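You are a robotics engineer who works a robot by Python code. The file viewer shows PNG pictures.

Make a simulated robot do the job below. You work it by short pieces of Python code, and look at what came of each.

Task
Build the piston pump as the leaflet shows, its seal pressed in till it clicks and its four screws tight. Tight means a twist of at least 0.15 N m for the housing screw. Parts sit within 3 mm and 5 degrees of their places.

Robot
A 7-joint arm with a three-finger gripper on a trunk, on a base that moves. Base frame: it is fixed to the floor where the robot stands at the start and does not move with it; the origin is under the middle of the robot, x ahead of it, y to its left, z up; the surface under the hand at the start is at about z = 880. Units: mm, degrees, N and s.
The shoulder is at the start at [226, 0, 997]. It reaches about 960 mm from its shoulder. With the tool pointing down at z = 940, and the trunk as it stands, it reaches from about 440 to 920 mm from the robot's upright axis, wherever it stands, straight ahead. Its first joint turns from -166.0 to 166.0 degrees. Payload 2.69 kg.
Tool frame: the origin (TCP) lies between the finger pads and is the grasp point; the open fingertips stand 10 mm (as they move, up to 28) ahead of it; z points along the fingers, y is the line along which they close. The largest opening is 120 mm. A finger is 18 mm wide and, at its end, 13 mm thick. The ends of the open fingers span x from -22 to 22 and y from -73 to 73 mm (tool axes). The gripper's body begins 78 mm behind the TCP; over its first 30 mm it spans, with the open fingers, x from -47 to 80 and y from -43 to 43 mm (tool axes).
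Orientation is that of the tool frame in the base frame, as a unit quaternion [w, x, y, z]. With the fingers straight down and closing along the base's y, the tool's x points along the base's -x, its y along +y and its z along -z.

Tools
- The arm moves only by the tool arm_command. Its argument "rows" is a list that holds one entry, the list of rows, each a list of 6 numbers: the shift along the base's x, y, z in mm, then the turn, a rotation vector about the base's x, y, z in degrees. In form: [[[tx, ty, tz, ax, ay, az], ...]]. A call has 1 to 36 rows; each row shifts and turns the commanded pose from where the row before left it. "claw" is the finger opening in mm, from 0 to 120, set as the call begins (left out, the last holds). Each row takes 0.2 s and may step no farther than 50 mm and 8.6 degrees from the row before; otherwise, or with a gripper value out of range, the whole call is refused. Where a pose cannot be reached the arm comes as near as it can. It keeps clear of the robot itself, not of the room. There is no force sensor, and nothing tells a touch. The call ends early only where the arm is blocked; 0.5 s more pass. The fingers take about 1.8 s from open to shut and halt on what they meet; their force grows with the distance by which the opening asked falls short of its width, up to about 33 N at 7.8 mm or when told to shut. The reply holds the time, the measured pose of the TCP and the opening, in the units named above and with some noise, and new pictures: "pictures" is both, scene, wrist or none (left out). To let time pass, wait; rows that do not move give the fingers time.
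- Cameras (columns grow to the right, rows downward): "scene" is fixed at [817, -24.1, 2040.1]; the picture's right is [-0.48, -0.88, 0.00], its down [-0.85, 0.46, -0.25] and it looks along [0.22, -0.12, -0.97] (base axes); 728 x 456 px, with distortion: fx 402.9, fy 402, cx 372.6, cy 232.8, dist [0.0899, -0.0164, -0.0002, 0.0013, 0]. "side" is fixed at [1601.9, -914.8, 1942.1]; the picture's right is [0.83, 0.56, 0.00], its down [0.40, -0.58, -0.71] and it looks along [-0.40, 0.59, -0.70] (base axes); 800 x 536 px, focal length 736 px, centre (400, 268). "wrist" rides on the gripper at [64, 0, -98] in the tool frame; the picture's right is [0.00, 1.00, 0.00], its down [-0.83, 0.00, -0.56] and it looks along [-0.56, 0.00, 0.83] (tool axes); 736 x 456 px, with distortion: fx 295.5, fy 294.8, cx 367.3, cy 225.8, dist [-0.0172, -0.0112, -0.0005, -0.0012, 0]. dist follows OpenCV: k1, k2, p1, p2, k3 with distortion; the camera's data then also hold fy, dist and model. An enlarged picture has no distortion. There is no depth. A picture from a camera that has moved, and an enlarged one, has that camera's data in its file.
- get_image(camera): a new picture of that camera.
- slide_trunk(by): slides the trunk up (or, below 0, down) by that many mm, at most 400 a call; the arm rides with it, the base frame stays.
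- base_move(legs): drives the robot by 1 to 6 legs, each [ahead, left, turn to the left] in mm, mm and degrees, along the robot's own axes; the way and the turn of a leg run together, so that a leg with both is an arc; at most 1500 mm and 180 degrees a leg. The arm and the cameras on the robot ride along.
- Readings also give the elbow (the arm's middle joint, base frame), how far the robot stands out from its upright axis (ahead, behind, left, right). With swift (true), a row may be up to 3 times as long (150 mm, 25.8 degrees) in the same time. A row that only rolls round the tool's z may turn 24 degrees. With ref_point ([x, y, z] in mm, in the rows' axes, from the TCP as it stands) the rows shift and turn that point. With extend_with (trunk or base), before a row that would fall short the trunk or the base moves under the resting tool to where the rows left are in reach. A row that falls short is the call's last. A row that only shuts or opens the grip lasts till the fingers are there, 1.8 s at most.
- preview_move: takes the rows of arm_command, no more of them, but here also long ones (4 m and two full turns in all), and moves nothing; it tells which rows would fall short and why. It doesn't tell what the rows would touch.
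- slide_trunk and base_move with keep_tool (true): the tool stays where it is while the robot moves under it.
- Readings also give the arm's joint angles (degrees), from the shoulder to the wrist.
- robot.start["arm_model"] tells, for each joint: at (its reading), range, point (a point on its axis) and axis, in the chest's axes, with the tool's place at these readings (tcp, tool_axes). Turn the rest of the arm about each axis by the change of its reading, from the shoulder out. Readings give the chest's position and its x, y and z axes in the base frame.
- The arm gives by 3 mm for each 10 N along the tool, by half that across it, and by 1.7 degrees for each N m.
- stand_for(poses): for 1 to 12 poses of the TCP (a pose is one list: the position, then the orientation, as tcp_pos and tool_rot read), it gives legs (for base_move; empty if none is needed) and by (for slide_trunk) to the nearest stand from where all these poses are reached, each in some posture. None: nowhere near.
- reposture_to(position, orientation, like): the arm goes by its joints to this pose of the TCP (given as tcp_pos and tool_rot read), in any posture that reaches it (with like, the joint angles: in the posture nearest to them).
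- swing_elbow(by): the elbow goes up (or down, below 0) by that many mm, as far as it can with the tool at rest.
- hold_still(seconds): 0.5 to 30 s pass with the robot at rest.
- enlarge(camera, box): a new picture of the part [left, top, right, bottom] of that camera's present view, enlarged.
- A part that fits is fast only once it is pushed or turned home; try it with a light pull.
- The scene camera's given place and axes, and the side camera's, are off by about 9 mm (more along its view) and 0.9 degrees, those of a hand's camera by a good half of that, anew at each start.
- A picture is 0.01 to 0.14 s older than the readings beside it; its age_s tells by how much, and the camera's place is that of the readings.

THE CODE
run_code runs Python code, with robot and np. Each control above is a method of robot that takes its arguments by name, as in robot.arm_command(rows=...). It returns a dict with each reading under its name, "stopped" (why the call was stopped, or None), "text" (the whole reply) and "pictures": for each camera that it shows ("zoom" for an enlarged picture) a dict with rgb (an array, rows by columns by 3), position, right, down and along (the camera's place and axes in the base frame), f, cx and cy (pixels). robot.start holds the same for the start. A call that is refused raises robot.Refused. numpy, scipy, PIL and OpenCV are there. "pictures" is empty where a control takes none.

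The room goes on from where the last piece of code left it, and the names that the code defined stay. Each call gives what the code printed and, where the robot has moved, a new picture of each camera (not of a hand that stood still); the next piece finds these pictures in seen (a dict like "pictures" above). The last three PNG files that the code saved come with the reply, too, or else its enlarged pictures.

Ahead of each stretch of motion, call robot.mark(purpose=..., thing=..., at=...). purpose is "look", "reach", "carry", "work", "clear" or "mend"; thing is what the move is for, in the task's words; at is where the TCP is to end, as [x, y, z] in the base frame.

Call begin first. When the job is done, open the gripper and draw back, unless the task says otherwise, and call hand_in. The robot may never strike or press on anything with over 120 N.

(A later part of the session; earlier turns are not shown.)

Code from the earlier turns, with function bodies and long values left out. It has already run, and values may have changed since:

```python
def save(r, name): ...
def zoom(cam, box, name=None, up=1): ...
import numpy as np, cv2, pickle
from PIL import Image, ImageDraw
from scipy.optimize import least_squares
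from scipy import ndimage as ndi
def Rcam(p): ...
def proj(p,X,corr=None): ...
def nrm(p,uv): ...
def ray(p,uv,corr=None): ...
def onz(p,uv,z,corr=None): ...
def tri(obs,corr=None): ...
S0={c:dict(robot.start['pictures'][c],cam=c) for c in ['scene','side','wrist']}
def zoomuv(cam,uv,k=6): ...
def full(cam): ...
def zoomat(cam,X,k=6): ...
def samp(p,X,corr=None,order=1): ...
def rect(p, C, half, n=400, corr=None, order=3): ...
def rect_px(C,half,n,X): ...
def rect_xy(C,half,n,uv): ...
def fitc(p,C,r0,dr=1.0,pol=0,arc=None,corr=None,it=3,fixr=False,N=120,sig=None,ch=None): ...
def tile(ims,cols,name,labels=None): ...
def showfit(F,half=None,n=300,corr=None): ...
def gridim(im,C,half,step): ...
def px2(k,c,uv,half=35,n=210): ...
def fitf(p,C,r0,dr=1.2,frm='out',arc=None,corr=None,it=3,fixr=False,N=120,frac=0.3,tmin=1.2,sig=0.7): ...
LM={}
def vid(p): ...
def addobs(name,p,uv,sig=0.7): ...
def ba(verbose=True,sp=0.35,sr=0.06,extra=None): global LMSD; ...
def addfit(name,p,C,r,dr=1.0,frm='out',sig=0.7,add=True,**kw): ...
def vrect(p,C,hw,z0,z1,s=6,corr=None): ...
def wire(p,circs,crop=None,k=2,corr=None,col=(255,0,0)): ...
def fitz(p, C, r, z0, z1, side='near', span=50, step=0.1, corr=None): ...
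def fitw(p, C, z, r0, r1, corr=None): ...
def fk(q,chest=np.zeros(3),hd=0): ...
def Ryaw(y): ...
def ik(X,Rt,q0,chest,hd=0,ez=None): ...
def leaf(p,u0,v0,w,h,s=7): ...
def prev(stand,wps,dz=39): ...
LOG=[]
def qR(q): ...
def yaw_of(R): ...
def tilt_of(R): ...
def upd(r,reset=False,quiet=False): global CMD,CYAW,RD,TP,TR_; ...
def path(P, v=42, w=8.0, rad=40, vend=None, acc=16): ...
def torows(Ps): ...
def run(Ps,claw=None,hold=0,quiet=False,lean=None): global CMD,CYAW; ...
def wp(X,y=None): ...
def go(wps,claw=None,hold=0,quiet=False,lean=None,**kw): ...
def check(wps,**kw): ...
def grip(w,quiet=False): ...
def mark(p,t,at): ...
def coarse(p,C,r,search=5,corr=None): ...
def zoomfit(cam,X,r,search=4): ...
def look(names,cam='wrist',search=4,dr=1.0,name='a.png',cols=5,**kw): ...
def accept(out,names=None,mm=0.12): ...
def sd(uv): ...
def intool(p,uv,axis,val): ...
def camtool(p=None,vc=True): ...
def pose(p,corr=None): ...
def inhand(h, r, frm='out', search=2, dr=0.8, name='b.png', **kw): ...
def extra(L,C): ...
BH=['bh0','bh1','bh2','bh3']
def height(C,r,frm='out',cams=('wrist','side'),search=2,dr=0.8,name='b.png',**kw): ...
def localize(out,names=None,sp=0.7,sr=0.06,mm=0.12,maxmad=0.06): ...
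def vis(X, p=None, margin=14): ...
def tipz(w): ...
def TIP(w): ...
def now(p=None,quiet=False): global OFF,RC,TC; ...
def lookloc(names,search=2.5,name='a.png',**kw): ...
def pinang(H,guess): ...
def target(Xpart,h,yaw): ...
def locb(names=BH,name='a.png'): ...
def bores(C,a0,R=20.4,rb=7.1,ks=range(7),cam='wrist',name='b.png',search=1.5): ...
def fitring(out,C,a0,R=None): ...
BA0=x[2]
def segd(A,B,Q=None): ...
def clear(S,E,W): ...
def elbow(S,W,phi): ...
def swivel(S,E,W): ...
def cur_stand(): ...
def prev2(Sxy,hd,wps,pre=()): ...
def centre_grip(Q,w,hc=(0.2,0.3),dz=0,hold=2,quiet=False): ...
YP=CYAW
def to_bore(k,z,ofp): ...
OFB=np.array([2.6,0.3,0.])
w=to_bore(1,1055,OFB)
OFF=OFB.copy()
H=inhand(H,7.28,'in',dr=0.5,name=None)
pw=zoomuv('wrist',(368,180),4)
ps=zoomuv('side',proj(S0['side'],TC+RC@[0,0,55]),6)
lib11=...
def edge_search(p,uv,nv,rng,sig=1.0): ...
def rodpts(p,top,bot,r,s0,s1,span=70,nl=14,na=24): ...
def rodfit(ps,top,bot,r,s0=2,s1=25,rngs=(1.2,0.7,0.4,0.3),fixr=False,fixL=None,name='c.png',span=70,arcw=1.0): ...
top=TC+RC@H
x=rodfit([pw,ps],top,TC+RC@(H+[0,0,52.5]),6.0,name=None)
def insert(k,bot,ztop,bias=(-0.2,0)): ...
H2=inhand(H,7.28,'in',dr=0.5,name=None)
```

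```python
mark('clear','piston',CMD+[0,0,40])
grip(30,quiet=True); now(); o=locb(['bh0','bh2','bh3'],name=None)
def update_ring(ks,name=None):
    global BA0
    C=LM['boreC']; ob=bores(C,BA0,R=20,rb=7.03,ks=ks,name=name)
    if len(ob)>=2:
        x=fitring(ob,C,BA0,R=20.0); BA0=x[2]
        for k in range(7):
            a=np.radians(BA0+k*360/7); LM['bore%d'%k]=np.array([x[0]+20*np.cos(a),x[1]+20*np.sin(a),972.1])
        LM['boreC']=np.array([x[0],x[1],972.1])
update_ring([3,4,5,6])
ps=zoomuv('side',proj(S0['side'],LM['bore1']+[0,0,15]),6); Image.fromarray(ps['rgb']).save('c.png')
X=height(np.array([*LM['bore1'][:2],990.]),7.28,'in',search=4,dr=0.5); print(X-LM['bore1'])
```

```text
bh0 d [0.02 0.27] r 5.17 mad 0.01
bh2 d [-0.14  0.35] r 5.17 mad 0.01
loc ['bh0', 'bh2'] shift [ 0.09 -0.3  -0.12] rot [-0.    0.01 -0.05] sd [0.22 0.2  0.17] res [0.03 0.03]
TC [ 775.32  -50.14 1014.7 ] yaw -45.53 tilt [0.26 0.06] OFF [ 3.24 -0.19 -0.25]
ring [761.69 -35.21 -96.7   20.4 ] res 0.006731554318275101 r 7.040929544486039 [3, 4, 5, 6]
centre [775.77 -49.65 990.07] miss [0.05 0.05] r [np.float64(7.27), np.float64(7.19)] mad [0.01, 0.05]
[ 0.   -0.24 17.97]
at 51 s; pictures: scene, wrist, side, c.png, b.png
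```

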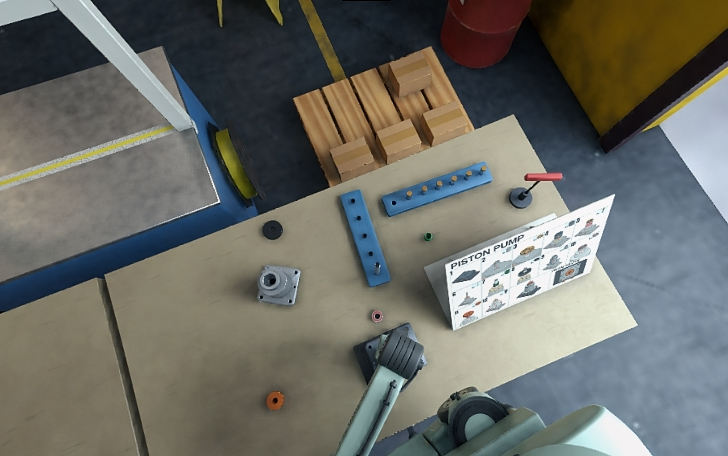

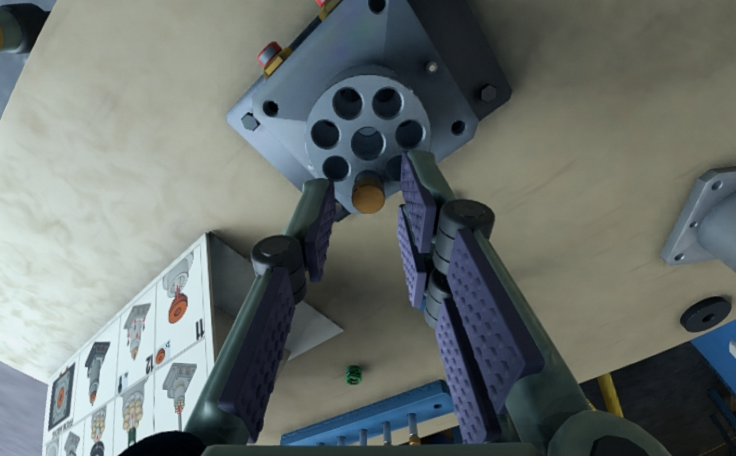

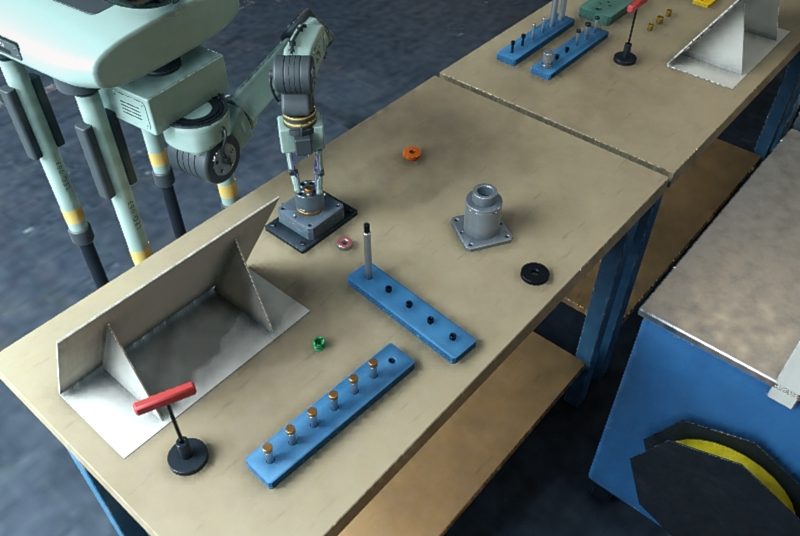

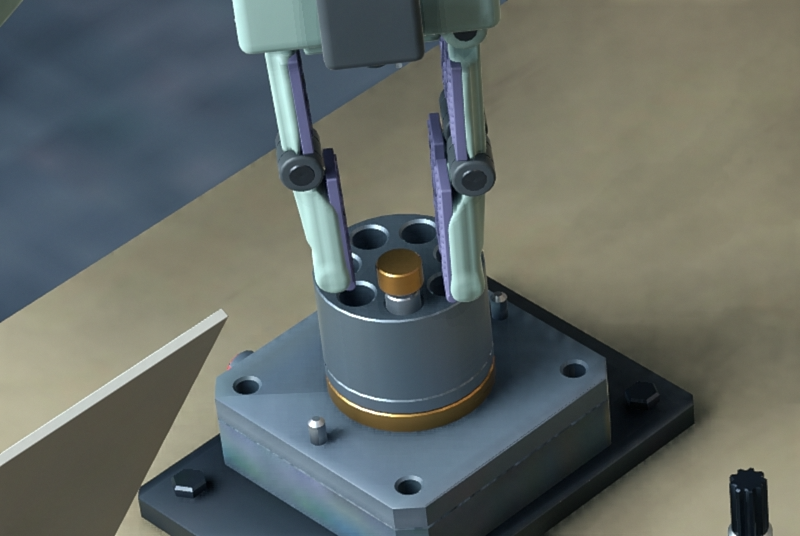

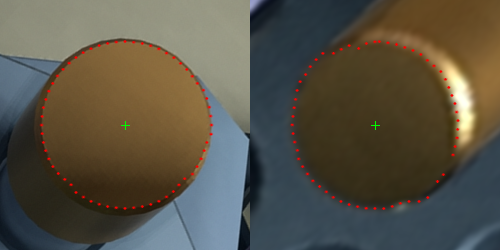

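```python
OFR=np.array([2.9,0.35,-0.5]); OFB=np.array([3.7,0.0,-1.0])
def armclear(tag=''):
    p_,R_,Pj,A_=fk(RD['joint angles'],RD['chest position'],cur_stand()[1]); print(tag,'swivel %.0f'%swivel(Pj[1],Pj[3],Pj[5]),'elbow',Pj[3].round(),'clear %.0f'%clear(Pj[1],Pj[3],Pj[5]))
    return Pj
def grab_piston(i):
    global H,OFR,OFF
    Q=LM['pist%d'%i]; OFF=OFR.copy(); now()
    o=lookloc(['pist%d'%j for j in range(i,min(i+4,7)) if j!=i+1]+['screw3'],search=2.5,dr=0.6,name=None); OFR=OFF.copy()
    h=RC.T@(Q-TC); print('piston in tool',h); armclear()
    assert abs(h[0])<3 and abs(h[1])<3 and 14<h[2]<20
    centre_grip(Q,10,hc=(0.5,0.55),dz=float(np.clip(17.3-h[2],-1.5,1.5)),quiet=True); print('grip',RD['grip_width'])
    H=inhand(RC.T@(Q-TC),7.28,'in',dr=0.5,name=None)
def fetch(i):
    Q=LM['pist%d'%i]; T=np.array([Q[0],Q[1],957.6])-OFR
    mark('reach','piston',T)
    ok=go([wp([CMD[0],CMD[1],1050]),wp([930,-15,1050]),wp([1090,-70,1040]),wp([T[0],T[1],1005]),wp(T)],rad=[22,70,90,30],claw=30,quiet=True); assert ok
    grab_piston(i)
def hover(k,free):
    global OFF,H,XB,OFB
    w=to_bore(k,972.1+1+5+53+H[2]-OFB[2],OFB); ok=go(w,rad=[60,90,70,15],quiet=True); assert ok
    measure(k,free)
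def measure(k,free):
    global OFF,H,XB,OFB
    OFF=OFB.copy(); now(); o=locb(['bh0','bh2','bh3'],name=None); OFB=OFF.copy()
    update_ring(free)
    H=inhand(H,7.28,'in',dr=0.5,name=None)
    top=TC+RC@H; b0=TC+RC@(H+[0,-0.4,52.8])
    pw=zoomuv('wrist',proj(full('wrist'),TC+RC@[0,0,55]),5); ps=zoomuv('side',proj(S0['side'],b0),6)
    XB=rodfit([pw,ps],top,b0,6.0,rngs=(1.2,0.7,0.4,0.3),fixr=True,fixL=52.9,name='c.png')[:3]
    print('off bore',XB-LM['bore%d'%k])
fetch(1); hover(0,[3,4,5,6])
```

```text
pist1 d [-1.8  -0.52] r 7.34 mad 0.04
pist3 d [-1.88 -0.29] r 7.27 mad 0.01
pist4 d [-1.92 -0.1 ] r 7.26 mad 0.01
screw3 d [-1.58 -0.47] r 3.74 mad 0.03
loc ['pist1', 'pist3', 'pist4', 'screw3'] shift [1.72 0.57 0.04] rot [-0.04 -0.01 -0.05] sd [0.16 0.16 0.1 ] res [0.04 0.01 0.03 0.03]
TC [1125.85 -304.77  957.78] yaw -45.52 tilt [0.23 0.08] OFF [ 4.33  0.64 -0.32]
piston in tool [ 0.83 -1.29 17.62]
 swivel 9 elbow [ 895.  -29. 1144.] clear 101
grip 14.3
in hand [ 0.44  0.52 17.7 ] r 7.26 mad 0.03 by size [ 0.26  0.52 18.  ]
bh0 d [0.86 1.91] r 5.14 mad 0.01
bh2 d [0.42 1.17] r 5.33 mad 0.09
bh3 d [1.02 1.94] r 5.17 mad 0.01
loc ['bh0', 'bh3'] shift [-1.   -1.82  0.37] rot [-0.02 -0.02 -0.02] sd [0.24 0.27 0.26] res [0.02 0.03]
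TC [ 757.2   -57.85 1049.9 ] yaw -45.47 tilt [0.1  0.03] OFF [ 1.61 -2.1   0.1 ]
ring [761.78 -35.15 -96.64  20.4 ] res 0.005905387246951221 r 7.041570877836586 [3, 4, 5, 6]
in hand [ 0.4   0.54 17.7 ] r 7.26 mad 0.01 by size [ 0.2   0.54 18.04]
rod end [757.66 -57.17 978.93] r 6.00 L 53.27 in tool [ 0.22  0.7  70.97] mad 0.073
off bore [-1.8  -2.15  6.83]
at 60 s; pictures: scene, wrist, side, c.png
```

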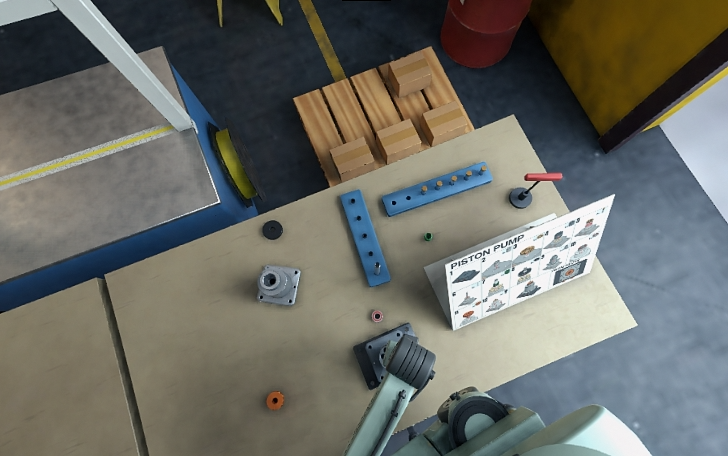

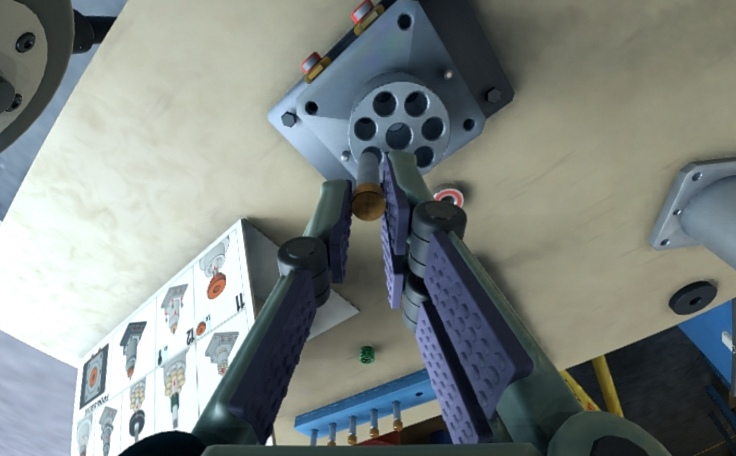

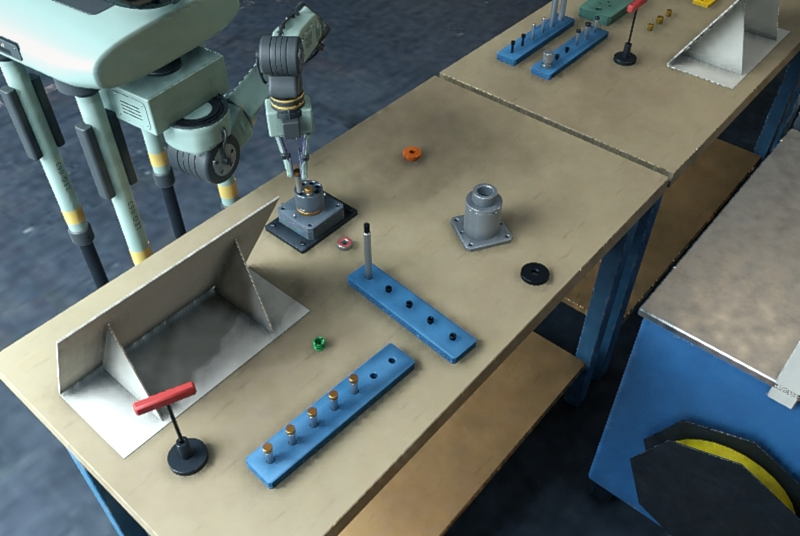

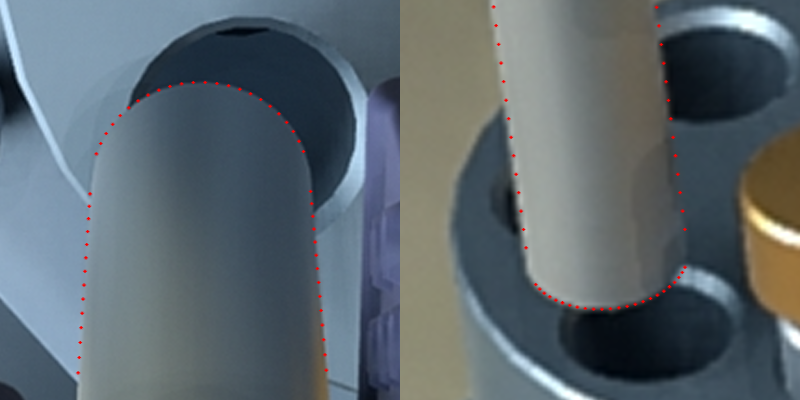

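```python
print(LOG[-1]['tcp_pos'],LOG[-1]['cmd'],LOG[-1]['joint angles'],LOG[-1]['elbow'],LOG[-1]['chest position'])
e=LM['bore0'][:2]-XB[:2]
go([wp([CMD[0]+e[0],CMD[1]+e[1],CMD[2]-3.0])],v=3); measure(0,[3,4,5,6])
```

```text
[757.0, -56.7, 1051.4] [ 755.6   -55.75 1049.8 ] [-93.7, 105.5, 41.0, 138.4, -138.7, -106.4, -13.3] [559.0, 220.6, 1158.0] [461.5, -120.5, 1036.0]
t 60.4 tcp [ 758.7  -53.5 1048.4] yaw -45.54 tilt [0.15 0.06] | err [1.3 0.1 1.6] 0.00 | grip 14.3 elbow [561.0, 221.3, 1155.6] q [-93.7, 105.0, 41.7, 138.3, -137.6, -106.6, -12.7] chest [461.4, -120.5, 1036.0] 
bh0 d [-1.23 -0.44] r 5.15 mad 0.01
bh2 d [-1.3  -0.47] r 5.18 mad 0.01
bh3 d [-1.24 -0.38] r 5.18 mad 0.01
loc ['bh0', 'bh2', 'bh3'] shift [ 1.14  0.36 -0.17] rot [-0.02  0.04  0.  ] sd [0.24 0.23 0.17] res [0.01 0.02 0.02]
TC [ 760.14  -54.36 1047.25] yaw -45.53 tilt [ 0.26 -0.01] OFF [ 2.74 -0.77  0.45]
ring [761.68 -35.18 -96.68  20.4 ] res 0.005142784839954118 r 7.045308277433841 [3, 4, 5, 6]
in hand [ 0.39  0.53 17.7 ] r 7.26 mad 0.02 by size [ 0.25  0.54 17.94]
rod end [760.81 -53.76 976.24] r 6.00 L 53.31 in tool [ 0.19  0.69 71.01] mad 0.059
off bore [1.46 1.29 4.14]
at 60 s; pictures: scene, wrist, side, c.png
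```

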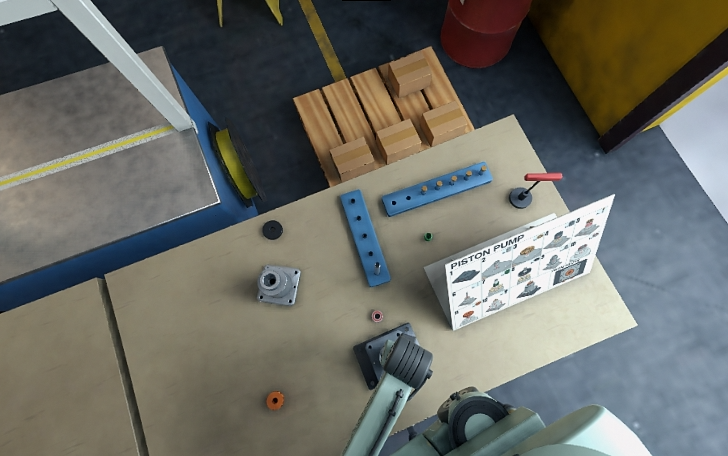

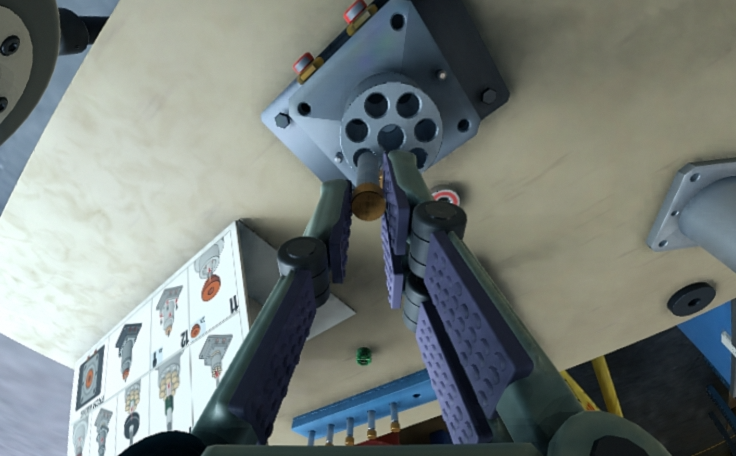

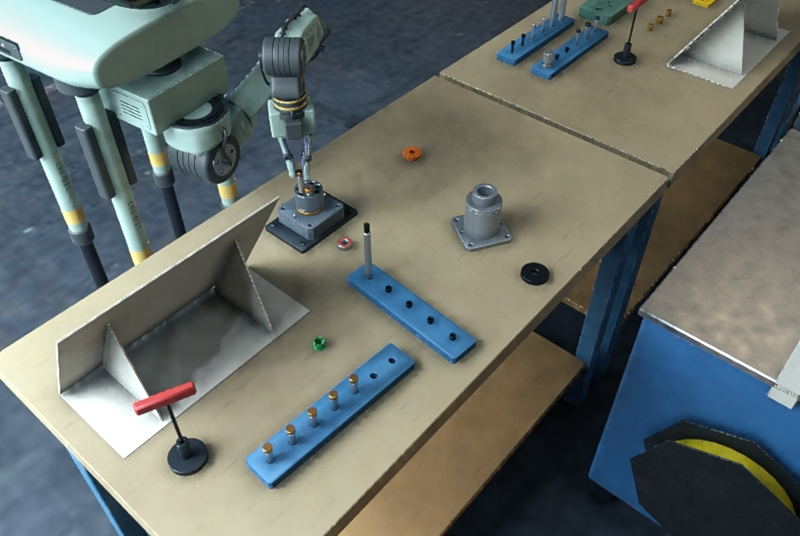

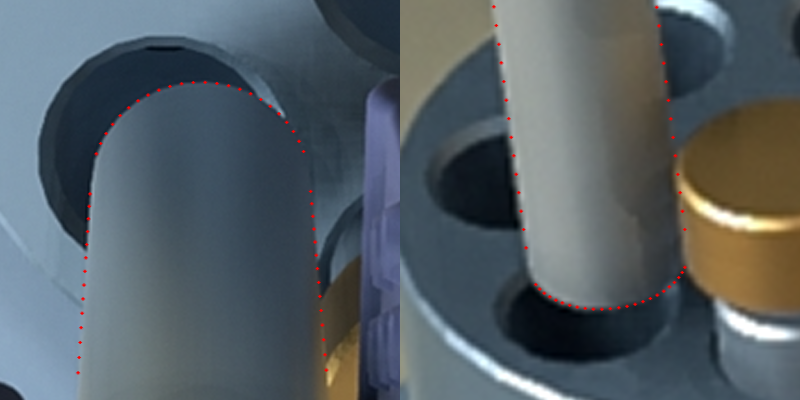

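```python
e=LM['bore0'][:2]-XB[:2]-[0.1,0.1]
go([wp([CMD[0]+e[0],CMD[1]+e[1],CMD[2]-0.5]),wp([CMD[0]+e[0],CMD[1]+e[1],CMD[2]-8])],v=2.5,rad=0.5); now()
o=locb(['bh0','bh2','bh3'],name=None); update_ring([3,4,5,6])
H2=inhand(H,7.28,'in',dr=0.5,name=None); print('top-bore',TC+RC@H2-LM['bore0'])
pw=zoomuv('wrist',proj(full('wrist'),TC+RC@[0,0,55]),5); ps=zoomuv('side',proj(S0['side'],LM['bore0']+[0,0,20]),6); tile([pw['rgb'],ps['rgb']],2,'c.png')
```

```text
t 61.5 tcp [ 758.   -54.6 1039.5] yaw -45.54 tilt [0.15 0.06] | err [2.16 0.38 0.7 ] 0.00 | grip 14.3 elbow [561.2, 219.9, 1151.4] q [-93.8, 104.4, 42.3, 139.7, -137.1, -105.9, -13.3] chest [461.5, -120.5, 1036.0] 
bh0 d [-0.21  0.77] r 5.16 mad 0.01
bh2 d [-0.46  0.7 ] r 5.19 mad 0.01
bh3 d [-0.31  0.94] r 5.19 mad 0.01
loc ['bh0', 'bh2', 'bh3'] shift [ 0.34 -0.79 -0.45] rot [-0.02  0.03 -0.04] sd [0.23 0.22 0.17] res [0.03 0.03 0.07]
TC [ 758.73  -56.15 1038.83] yaw -45.56 tilt [0.15 0.11] OFF [ 2.89 -1.17  0.03]
ring [761.8  -35.2  -96.69  20.4 ] res 0.00972472066697172 r 7.047094345330494 [3, 4, 5, 6]
in hand [ 0.4   0.54 17.7 ] r 7.26 mad 0.02 by size [ 0.19  0.54 18.06]
top-bore [-0.59 -0.4  49.03]
at 62 s; pictures: scene, wrist, side, c.png
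```

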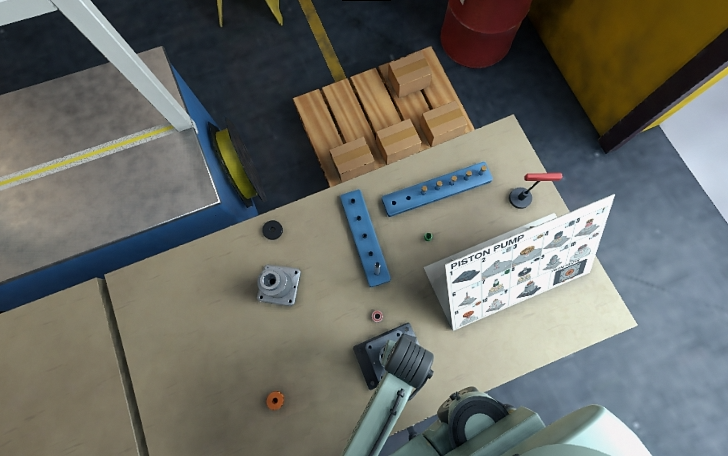

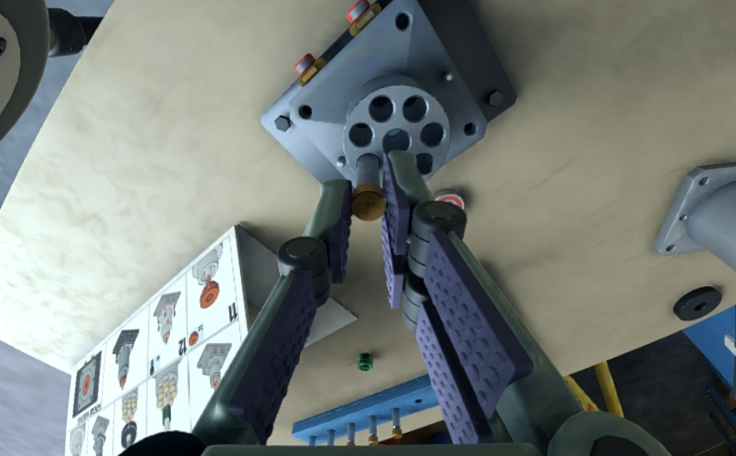

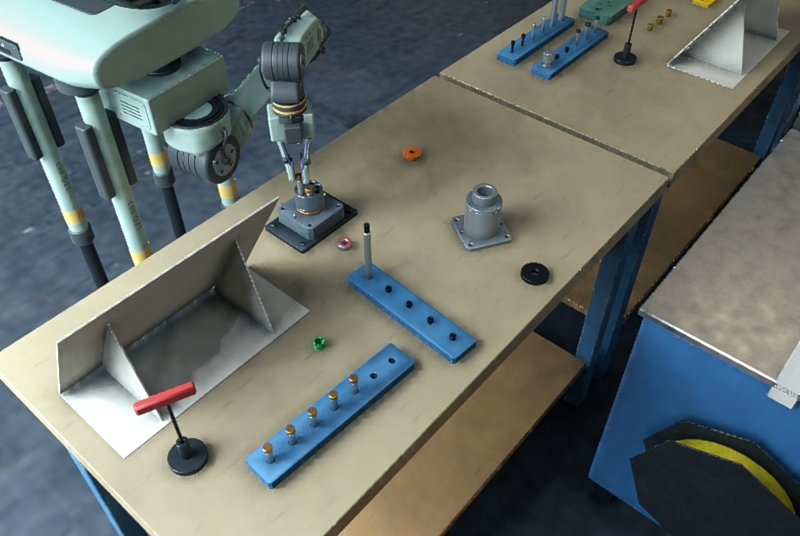

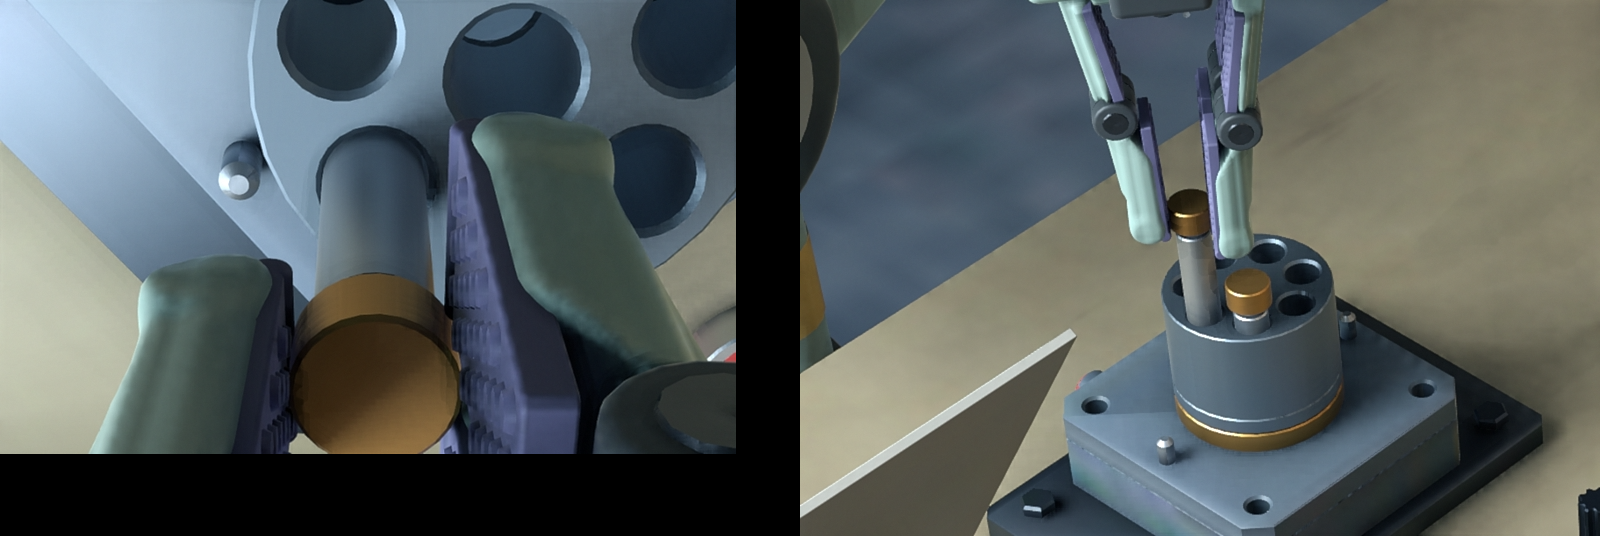

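```python
def release(k):
    mark('clear','piston',CMD+[0,0,30])
    grip(30,quiet=True); now(); o=locb(['bh0','bh2','bh3'],name=None)
    X=height(np.array([*LM['bore%d'%k][:2],990.1]),7.28,'in',search=2,dr=0.5); print('piston over bore',X-LM['bore%d'%k])
    return abs(X[2]-990.1)<1
go([wp([CMD[0]+0.2,CMD[1]+0.2,CMD[2]+1018.6-TC[2]])],v=8,quiet=True)
assert release(0)
def hover(k,free):
    global OFF,H,XB,OFB
    OFB=np.array([3.3,-0.5,-0.3])
    w=to_bore(k,990.1+1+3+53+H[2]-OFB[2],OFB)
    for q in w[:-1]: q[2]+=8
    ok=go(w,rad=[60,90,70,15],quiet=True,hold=1,vend=3); assert ok
    measure(k,free)
fetch(2); hover(2,[3,4,5,6])
```

```text
bh0 d [-0.82  0.15] r 5.14 mad 0.02
bh2 d [-0.63  0.42] r 5.16 mad 0.01
bh3 d [-0.56  0.22] r 5.16 mad 0.01
loc ['bh0', 'bh2', 'bh3'] shift [ 0.5  -0.24  0.48] rot [-0.02  0.03 -0.03] sd [0.21 0.21 0.15] res [0.02 0.02 0.03]
TC [ 759.1   -55.49 1019.22] yaw -45.52 tilt [ 0.19 -0.08] OFF [ 3.06 -0.71  0.65]
centre [759.38 -55.02 990.04] miss [0.02 0.02] r [np.float64(7.28), np.float64(7.22)] mad [0.01, 0.06]
piston over bore [-0.09  0.04 17.94]
pist2 d [-1.11  1.1 ] r 7.27 mad 0.04
pist4 d [-1.    2.09] r 7.20 mad 0.01
pist5 d [-0.91  2.82] r 7.17 mad 0.02
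loc ['pist2', 'pist4', 'pist5'] shift [ 0.59 -0.54  1.2 ] rot [-0.03 -0.01 -0.02] sd [0.16 0.17 0.25] res [0.01 0.04 0.06]
TC [1116.85 -351.35  958.97] yaw -45.39 tilt [0.14 0.13] OFF [ 4.33 -0.22  1.05]
piston in tool [ 0.61  0.54 18.81]
 swivel 12 elbow [ 899.  -62. 1153.] clear 76
grip 14.4
in hand [-0.4   0.56 17.52] r 7.35 mad 0.06 by size [ 0.23  0.55 16.46]
bh0 d [0.25 0.22] r 5.16 mad 0.01
bh2 d [0.28 0.22] r 5.16 mad 0.02
bh3 d [0.27 0.23] r 5.17 mad 0.01
loc ['bh0', 'bh2', 'bh3'] shift [-0.25 -0.2   0.03] rot [ 0.   -0.01 -0.  ] sd [0.24 0.24 0.18] res [0.01 0.01 0.02]
TC [ 780.13  -32.64 1064.51] yaw -45.46 tilt [0.06 0.08] OFF [ 2.42  0.01 -0.41]
ring [761.79 -35.21 -96.67  20.4 ] res 0.00697540234389038 r 7.029848399509065 [3, 4, 5, 6]
in hand [-0.35  0.53 17.52] r 7.31 mad 0.01 by size [-0.09  0.53 17.08]
rod end [780.61 -32.23 994.67] r 6.00 L 52.32 in tool [-0.06  0.51 69.84] mad 0.057
off bore [-1.06  0.82 22.57]
at 73 s; pictures: scene, wrist, side, b.png, c.png
```

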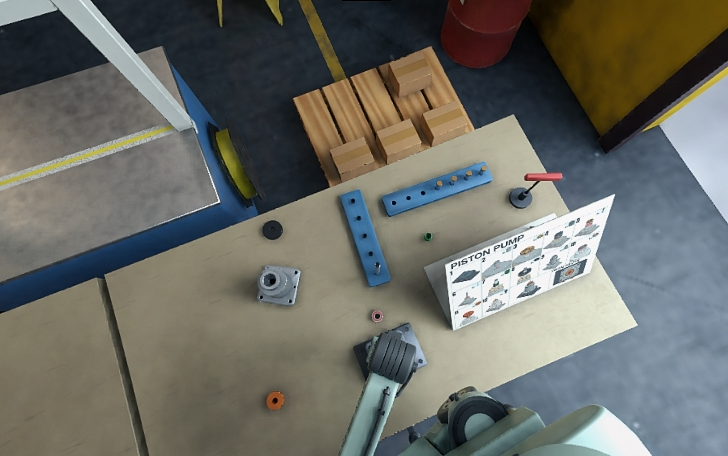

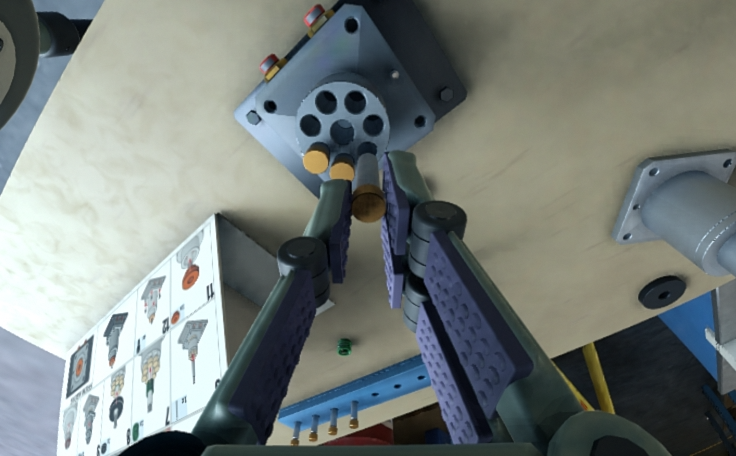

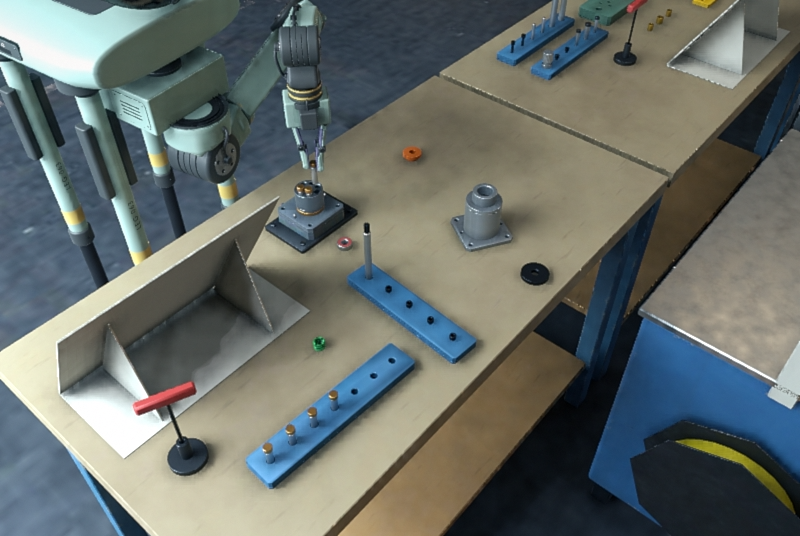

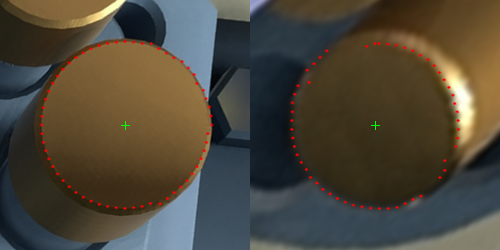

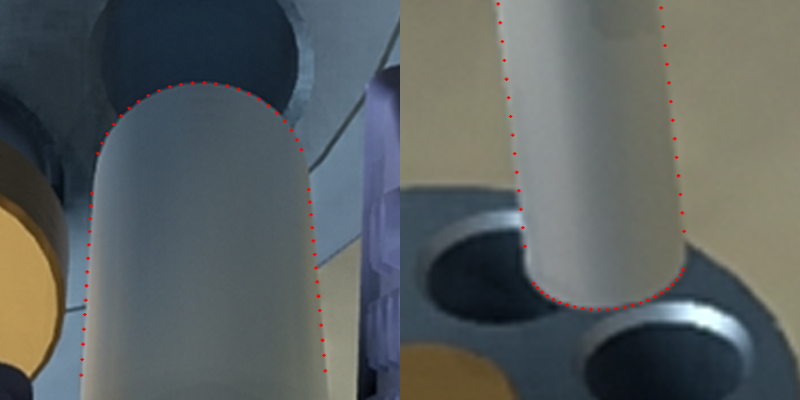

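```python
OFM=np.array([3.1,-0.45,0.1])
def insert2(k,free):
    global H
    e=LM['bore%d'%k][:2]-XB[:2]-0.5*(OFM-OFF)[:2]; dz=972.1-4.5-XB[2]-0.5*(OFM-OFF)[2]
    mark('carry','piston',[CMD[0]+e[0],CMD[1]+e[1],1018.6])
    go([wp([CMD[0]+e[0],CMD[1]+e[1],CMD[2]-4]),wp([CMD[0]+e[0],CMD[1]+e[1],CMD[2]+dz])],v=6,vend=2,acc=5,rad=2,quiet=True); now()
    o=locb(['bh0','bh2','bh3'],name=None)
    H2=inhand(H,7.28,'in',dr=0.5,name=None); top=TC+RC@H2; d=top-LM['bore%d'%k]; print('top-bore',d)
    ps=zoomuv('side',proj(S0['side'],LM['bore%d'%k]+[0,0,20]),6); Image.fromarray(ps['rgb']).save('a.png')
    if np.linalg.norm(H2-H)>0.6 or d[2]>51 or np.hypot(d[0],d[1])>1.5: print('NOT IN'); return False
    go([wp([CMD[0]-0.4*d[0],CMD[1]-0.4*d[1],CMD[2]+1018.6-TC[2]])],v=8,quiet=True)
    return release(k)
assert insert2(2,[3,4,5,6])
fetch(3); hover(6,[3,4,5])
```

```text
bh0 d [-0.12  0.68] r 5.16 mad 0.01
bh2 d [-0.09  0.86] r 5.16 mad 0.01
bh3 d [-0.    0.75] r 5.16 mad 0.01
loc ['bh0', 'bh2', 'bh3'] shift [ 0.04 -0.66  0.23] rot [-0.01  0.01 -0.04] sd [0.22 0.22 0.17] res [0.01 0.02 0.02]
TC [ 780.78  -33.39 1037.51] yaw -45.52 tilt [0.13 0.02] OFF [ 2.35 -0.14 -0.09]
in hand [-0.32  0.53 17.52] r 7.32 mad 0.01 by size [ 0.01  0.52 16.96]
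top-bore [-0.25 -0.18 47.89]
bh0 d [-0.76  0.62] r 5.16 mad 0.01
bh2 d [-0.79  0.79] r 5.15 mad 0.01
bh3 d [-0.68  0.7 ] r 5.17 mad 0.01
loc ['bh0', 'bh2', 'bh3'] shift [ 0.67 -0.62  0.15] rot [-0.02  0.02 -0.04] sd [0.21 0.21 0.15] res [0.01 0.04 0.02]
TC [ 781.31  -33.54 1019.8 ] yaw -45.48 tilt [0.11 0.04] OFF [ 2.79 -0.37  1.11]
centre [781.71 -33.25 990.09] miss [0.02 0.02] r [np.float64(7.27), np.float64(7.18)] mad [0.01, 0.06]
piston over bore [ 0.04 -0.2  17.99]
pist3 d [-0.36  0.53] r 7.34 mad 0.04
pist5 d [-0.36  0.38] r 7.29 mad 0.01
pist6 d [-0.35  0.27] r 7.29 mad 0.01
loc ['pist3', 'pist5', 'pist6'] shift [ 0.39 -0.58 -0.14] rot [-0.    0.    0.01] sd [0.16 0.16 0.24] res [0.02 0.01 0.02]
TC [1108.81 -396.6   957.7 ] yaw -45.40 tilt [0.06 0.01] OFF [ 3.83 -0.92  1.15]
piston in tool [ 0.16  0.83 17.55]
 swivel 12 elbow [ 905.  -99. 1151.] clear 54
grip 14.5
in hand [ 0.11  0.53 17.59] r 7.29 mad 0.03 by size [ 0.15  0.53 17.52]
bh0 d [0.88 1.39] r 5.16 mad 0.01
bh2 d [0.77 1.29] r 5.17 mad 0.01
bh3 d [0.74 1.34] r 5.18 mad 0.01
loc ['bh0', 'bh2', 'bh3'] shift [-0.63 -1.19 -0.24] rot [-0.01 -0.04 -0.01] sd [0.26 0.24 0.19] res [0.02 0.01 0.02]
TC [ 742.94  -47.61 1064.56] yaw -45.44 tilt [0.09 0.06] OFF [ 1.74 -1.88 -0.43]
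ring [761.75 -35.2  -96.66  20.4 ] res 0.0016529570926060444 r 7.043371317441232 [3, 4, 5]
in hand [ 0.08  0.54 17.59] r 7.28 mad 0.01 by size [ 0.09  0.54 17.58]
rod end [743.48 -47.07 994.1 ] r 6.00 L 52.87 in tool [ 0.04  0.63 70.46] mad 0.079
off bore [-1.3  -1.29 22.  ]
at 87 s; pictures: scene, wrist, side, a.png, b.png, c.png
```

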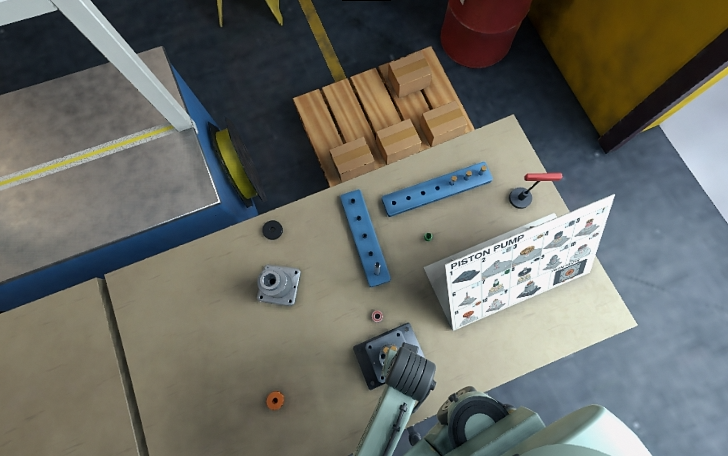

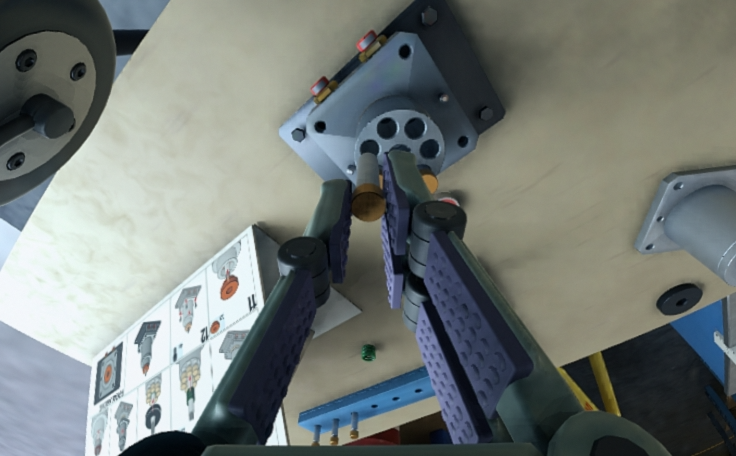

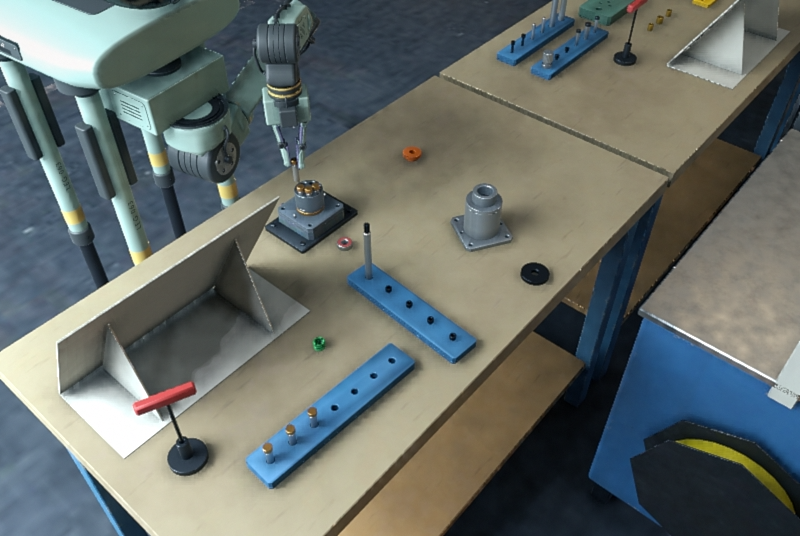

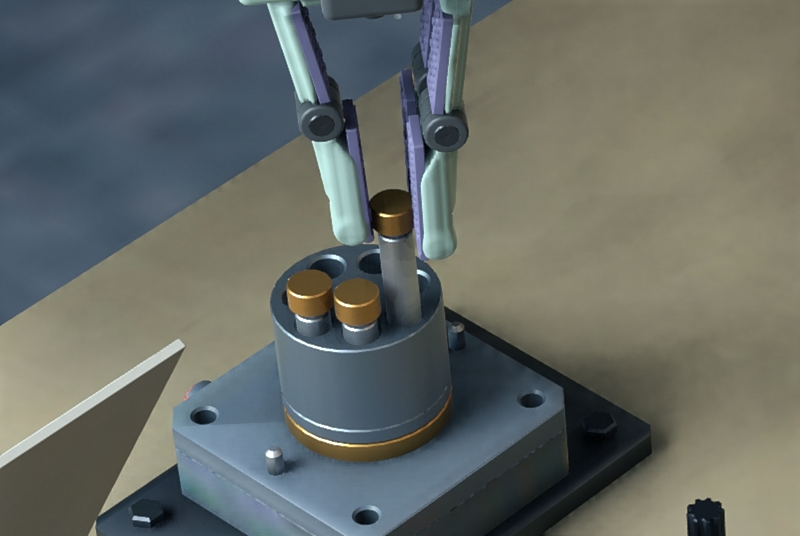

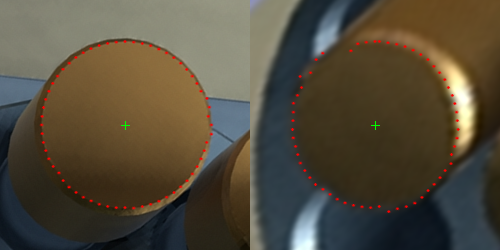

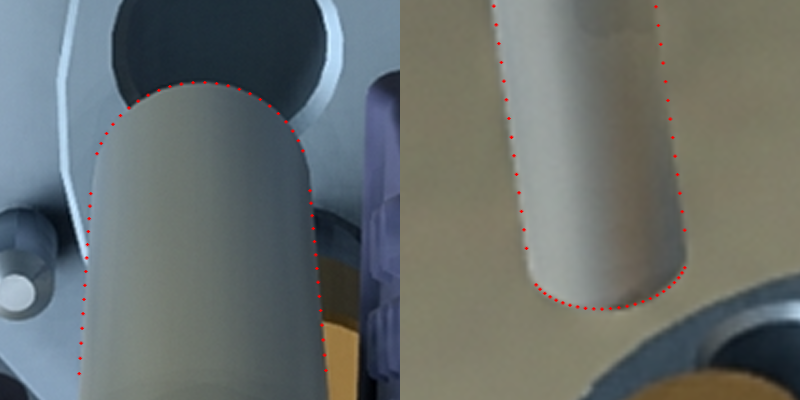

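```python
assert insert2(6,[3,4,5])
fetch(4); hover(3,[4,5])
```

```text
bh0 d [-0.62 -0.69] r 5.16 mad 0.01
bh2 d [-0.65 -0.52] r 5.17 mad 0.01
bh3 d [-0.59 -0.58] r 5.16 mad 0.01
loc ['bh0', 'bh2', 'bh3'] shift [0.55 0.54 0.11] rot [ 0.    0.03 -0.04] sd [0.23 0.22 0.17] res [0.04 0.02 0.02]
TC [ 743.97  -45.76 1038.28] yaw -45.50 tilt [ 0.15 -0.04] OFF [ 2.15 -0.61  0.05]
in hand [ 0.12  0.54 17.59] r 7.30 mad 0.02 by size [ 0.33  0.53 17.24]
top-bore [-0.46  0.46 48.59]
bh0 d [-0.06  0.48] r 4.93 mad 0.09
bh2 d [-0.39  0.69] r 5.17 mad 0.01
bh3 d [-0.34  0.77] r 5.17 mad 0.01
loc ['bh0', 'bh2', 'bh3'] shift [ 0.36 -0.69 -0.18] rot [-0.02  0.01 -0.03] sd [0.2  0.21 0.16] res [0.02 0.01 0.02]
TC [ 744.16  -46.18 1018.32] yaw -45.48 tilt [0.06 0.04] OFF [ 2.16 -0.85 -0.23]
centre [744.87 -45.82 990.09] miss [0.01 0.01] r [np.float64(7.28), np.float64(7.18)] mad [0.01, 0.06]
piston over bore [ 0.1  -0.04 17.99]
pist4 d [ 0.12 -0.99] r 7.40 mad 0.04
pist6 d [-0.33 -1.8 ] r 7.35 mad 0.01
loc ['pist4', 'pist6'] shift [ 0.39  0.48 -1.04] rot [ 0.    0.03 -0.05] sd [0.17 0.17 0.3 ] res [0.1 0.1]
TC [1101.34 -440.35  956.28] yaw -45.53 tilt [0.08 0.07] OFF [ 3.37  0.02 -0.17]
piston in tool [-1.   -0.36 16.12]
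 swivel 12 elbow [ 907. -137. 1147.] clear 31
grip 14.4
in hand [ 0.62  0.71 17.74] r 7.33 mad 0.03 by size [ 1.05  0.7  17.01]
bh0 d [0.39 1.25] r 5.16 mad 0.01
bh2 d [0.2  1.23] r 5.17 mad 0.02
bh3 d [0.29 1.31] r 5.18 mad 0.01
loc ['bh0', 'bh2', 'bh3'] shift [-0.25 -1.19 -0.31] rot [-0.02 -0.01 -0.04] sd [0.25 0.25 0.19] res [0.01 0.02 0.02]
TC [ 771.76  -20.72 1065.06] yaw -45.49 tilt [0.12 0.07] OFF [ 2.68 -1.96 -0.08]
ring [761.77 -35.2  -96.63  20.4 ] res 0.007757111918976989 r 7.047991463012947 [4, 5]
in hand [ 0.68  0.68 17.74] r 7.28 mad 0.02 by size [ 0.69  0.68 17.71]
rod end [771.32 -20.2  994.49] r 6.00 L 52.84 in tool [ 0.72 -0.12 70.57] mad 0.064
off bore [-1.15 -1.9  22.39]
at 100 s; pictures: scene, wrist, side, a.png, b.png, c.png
```

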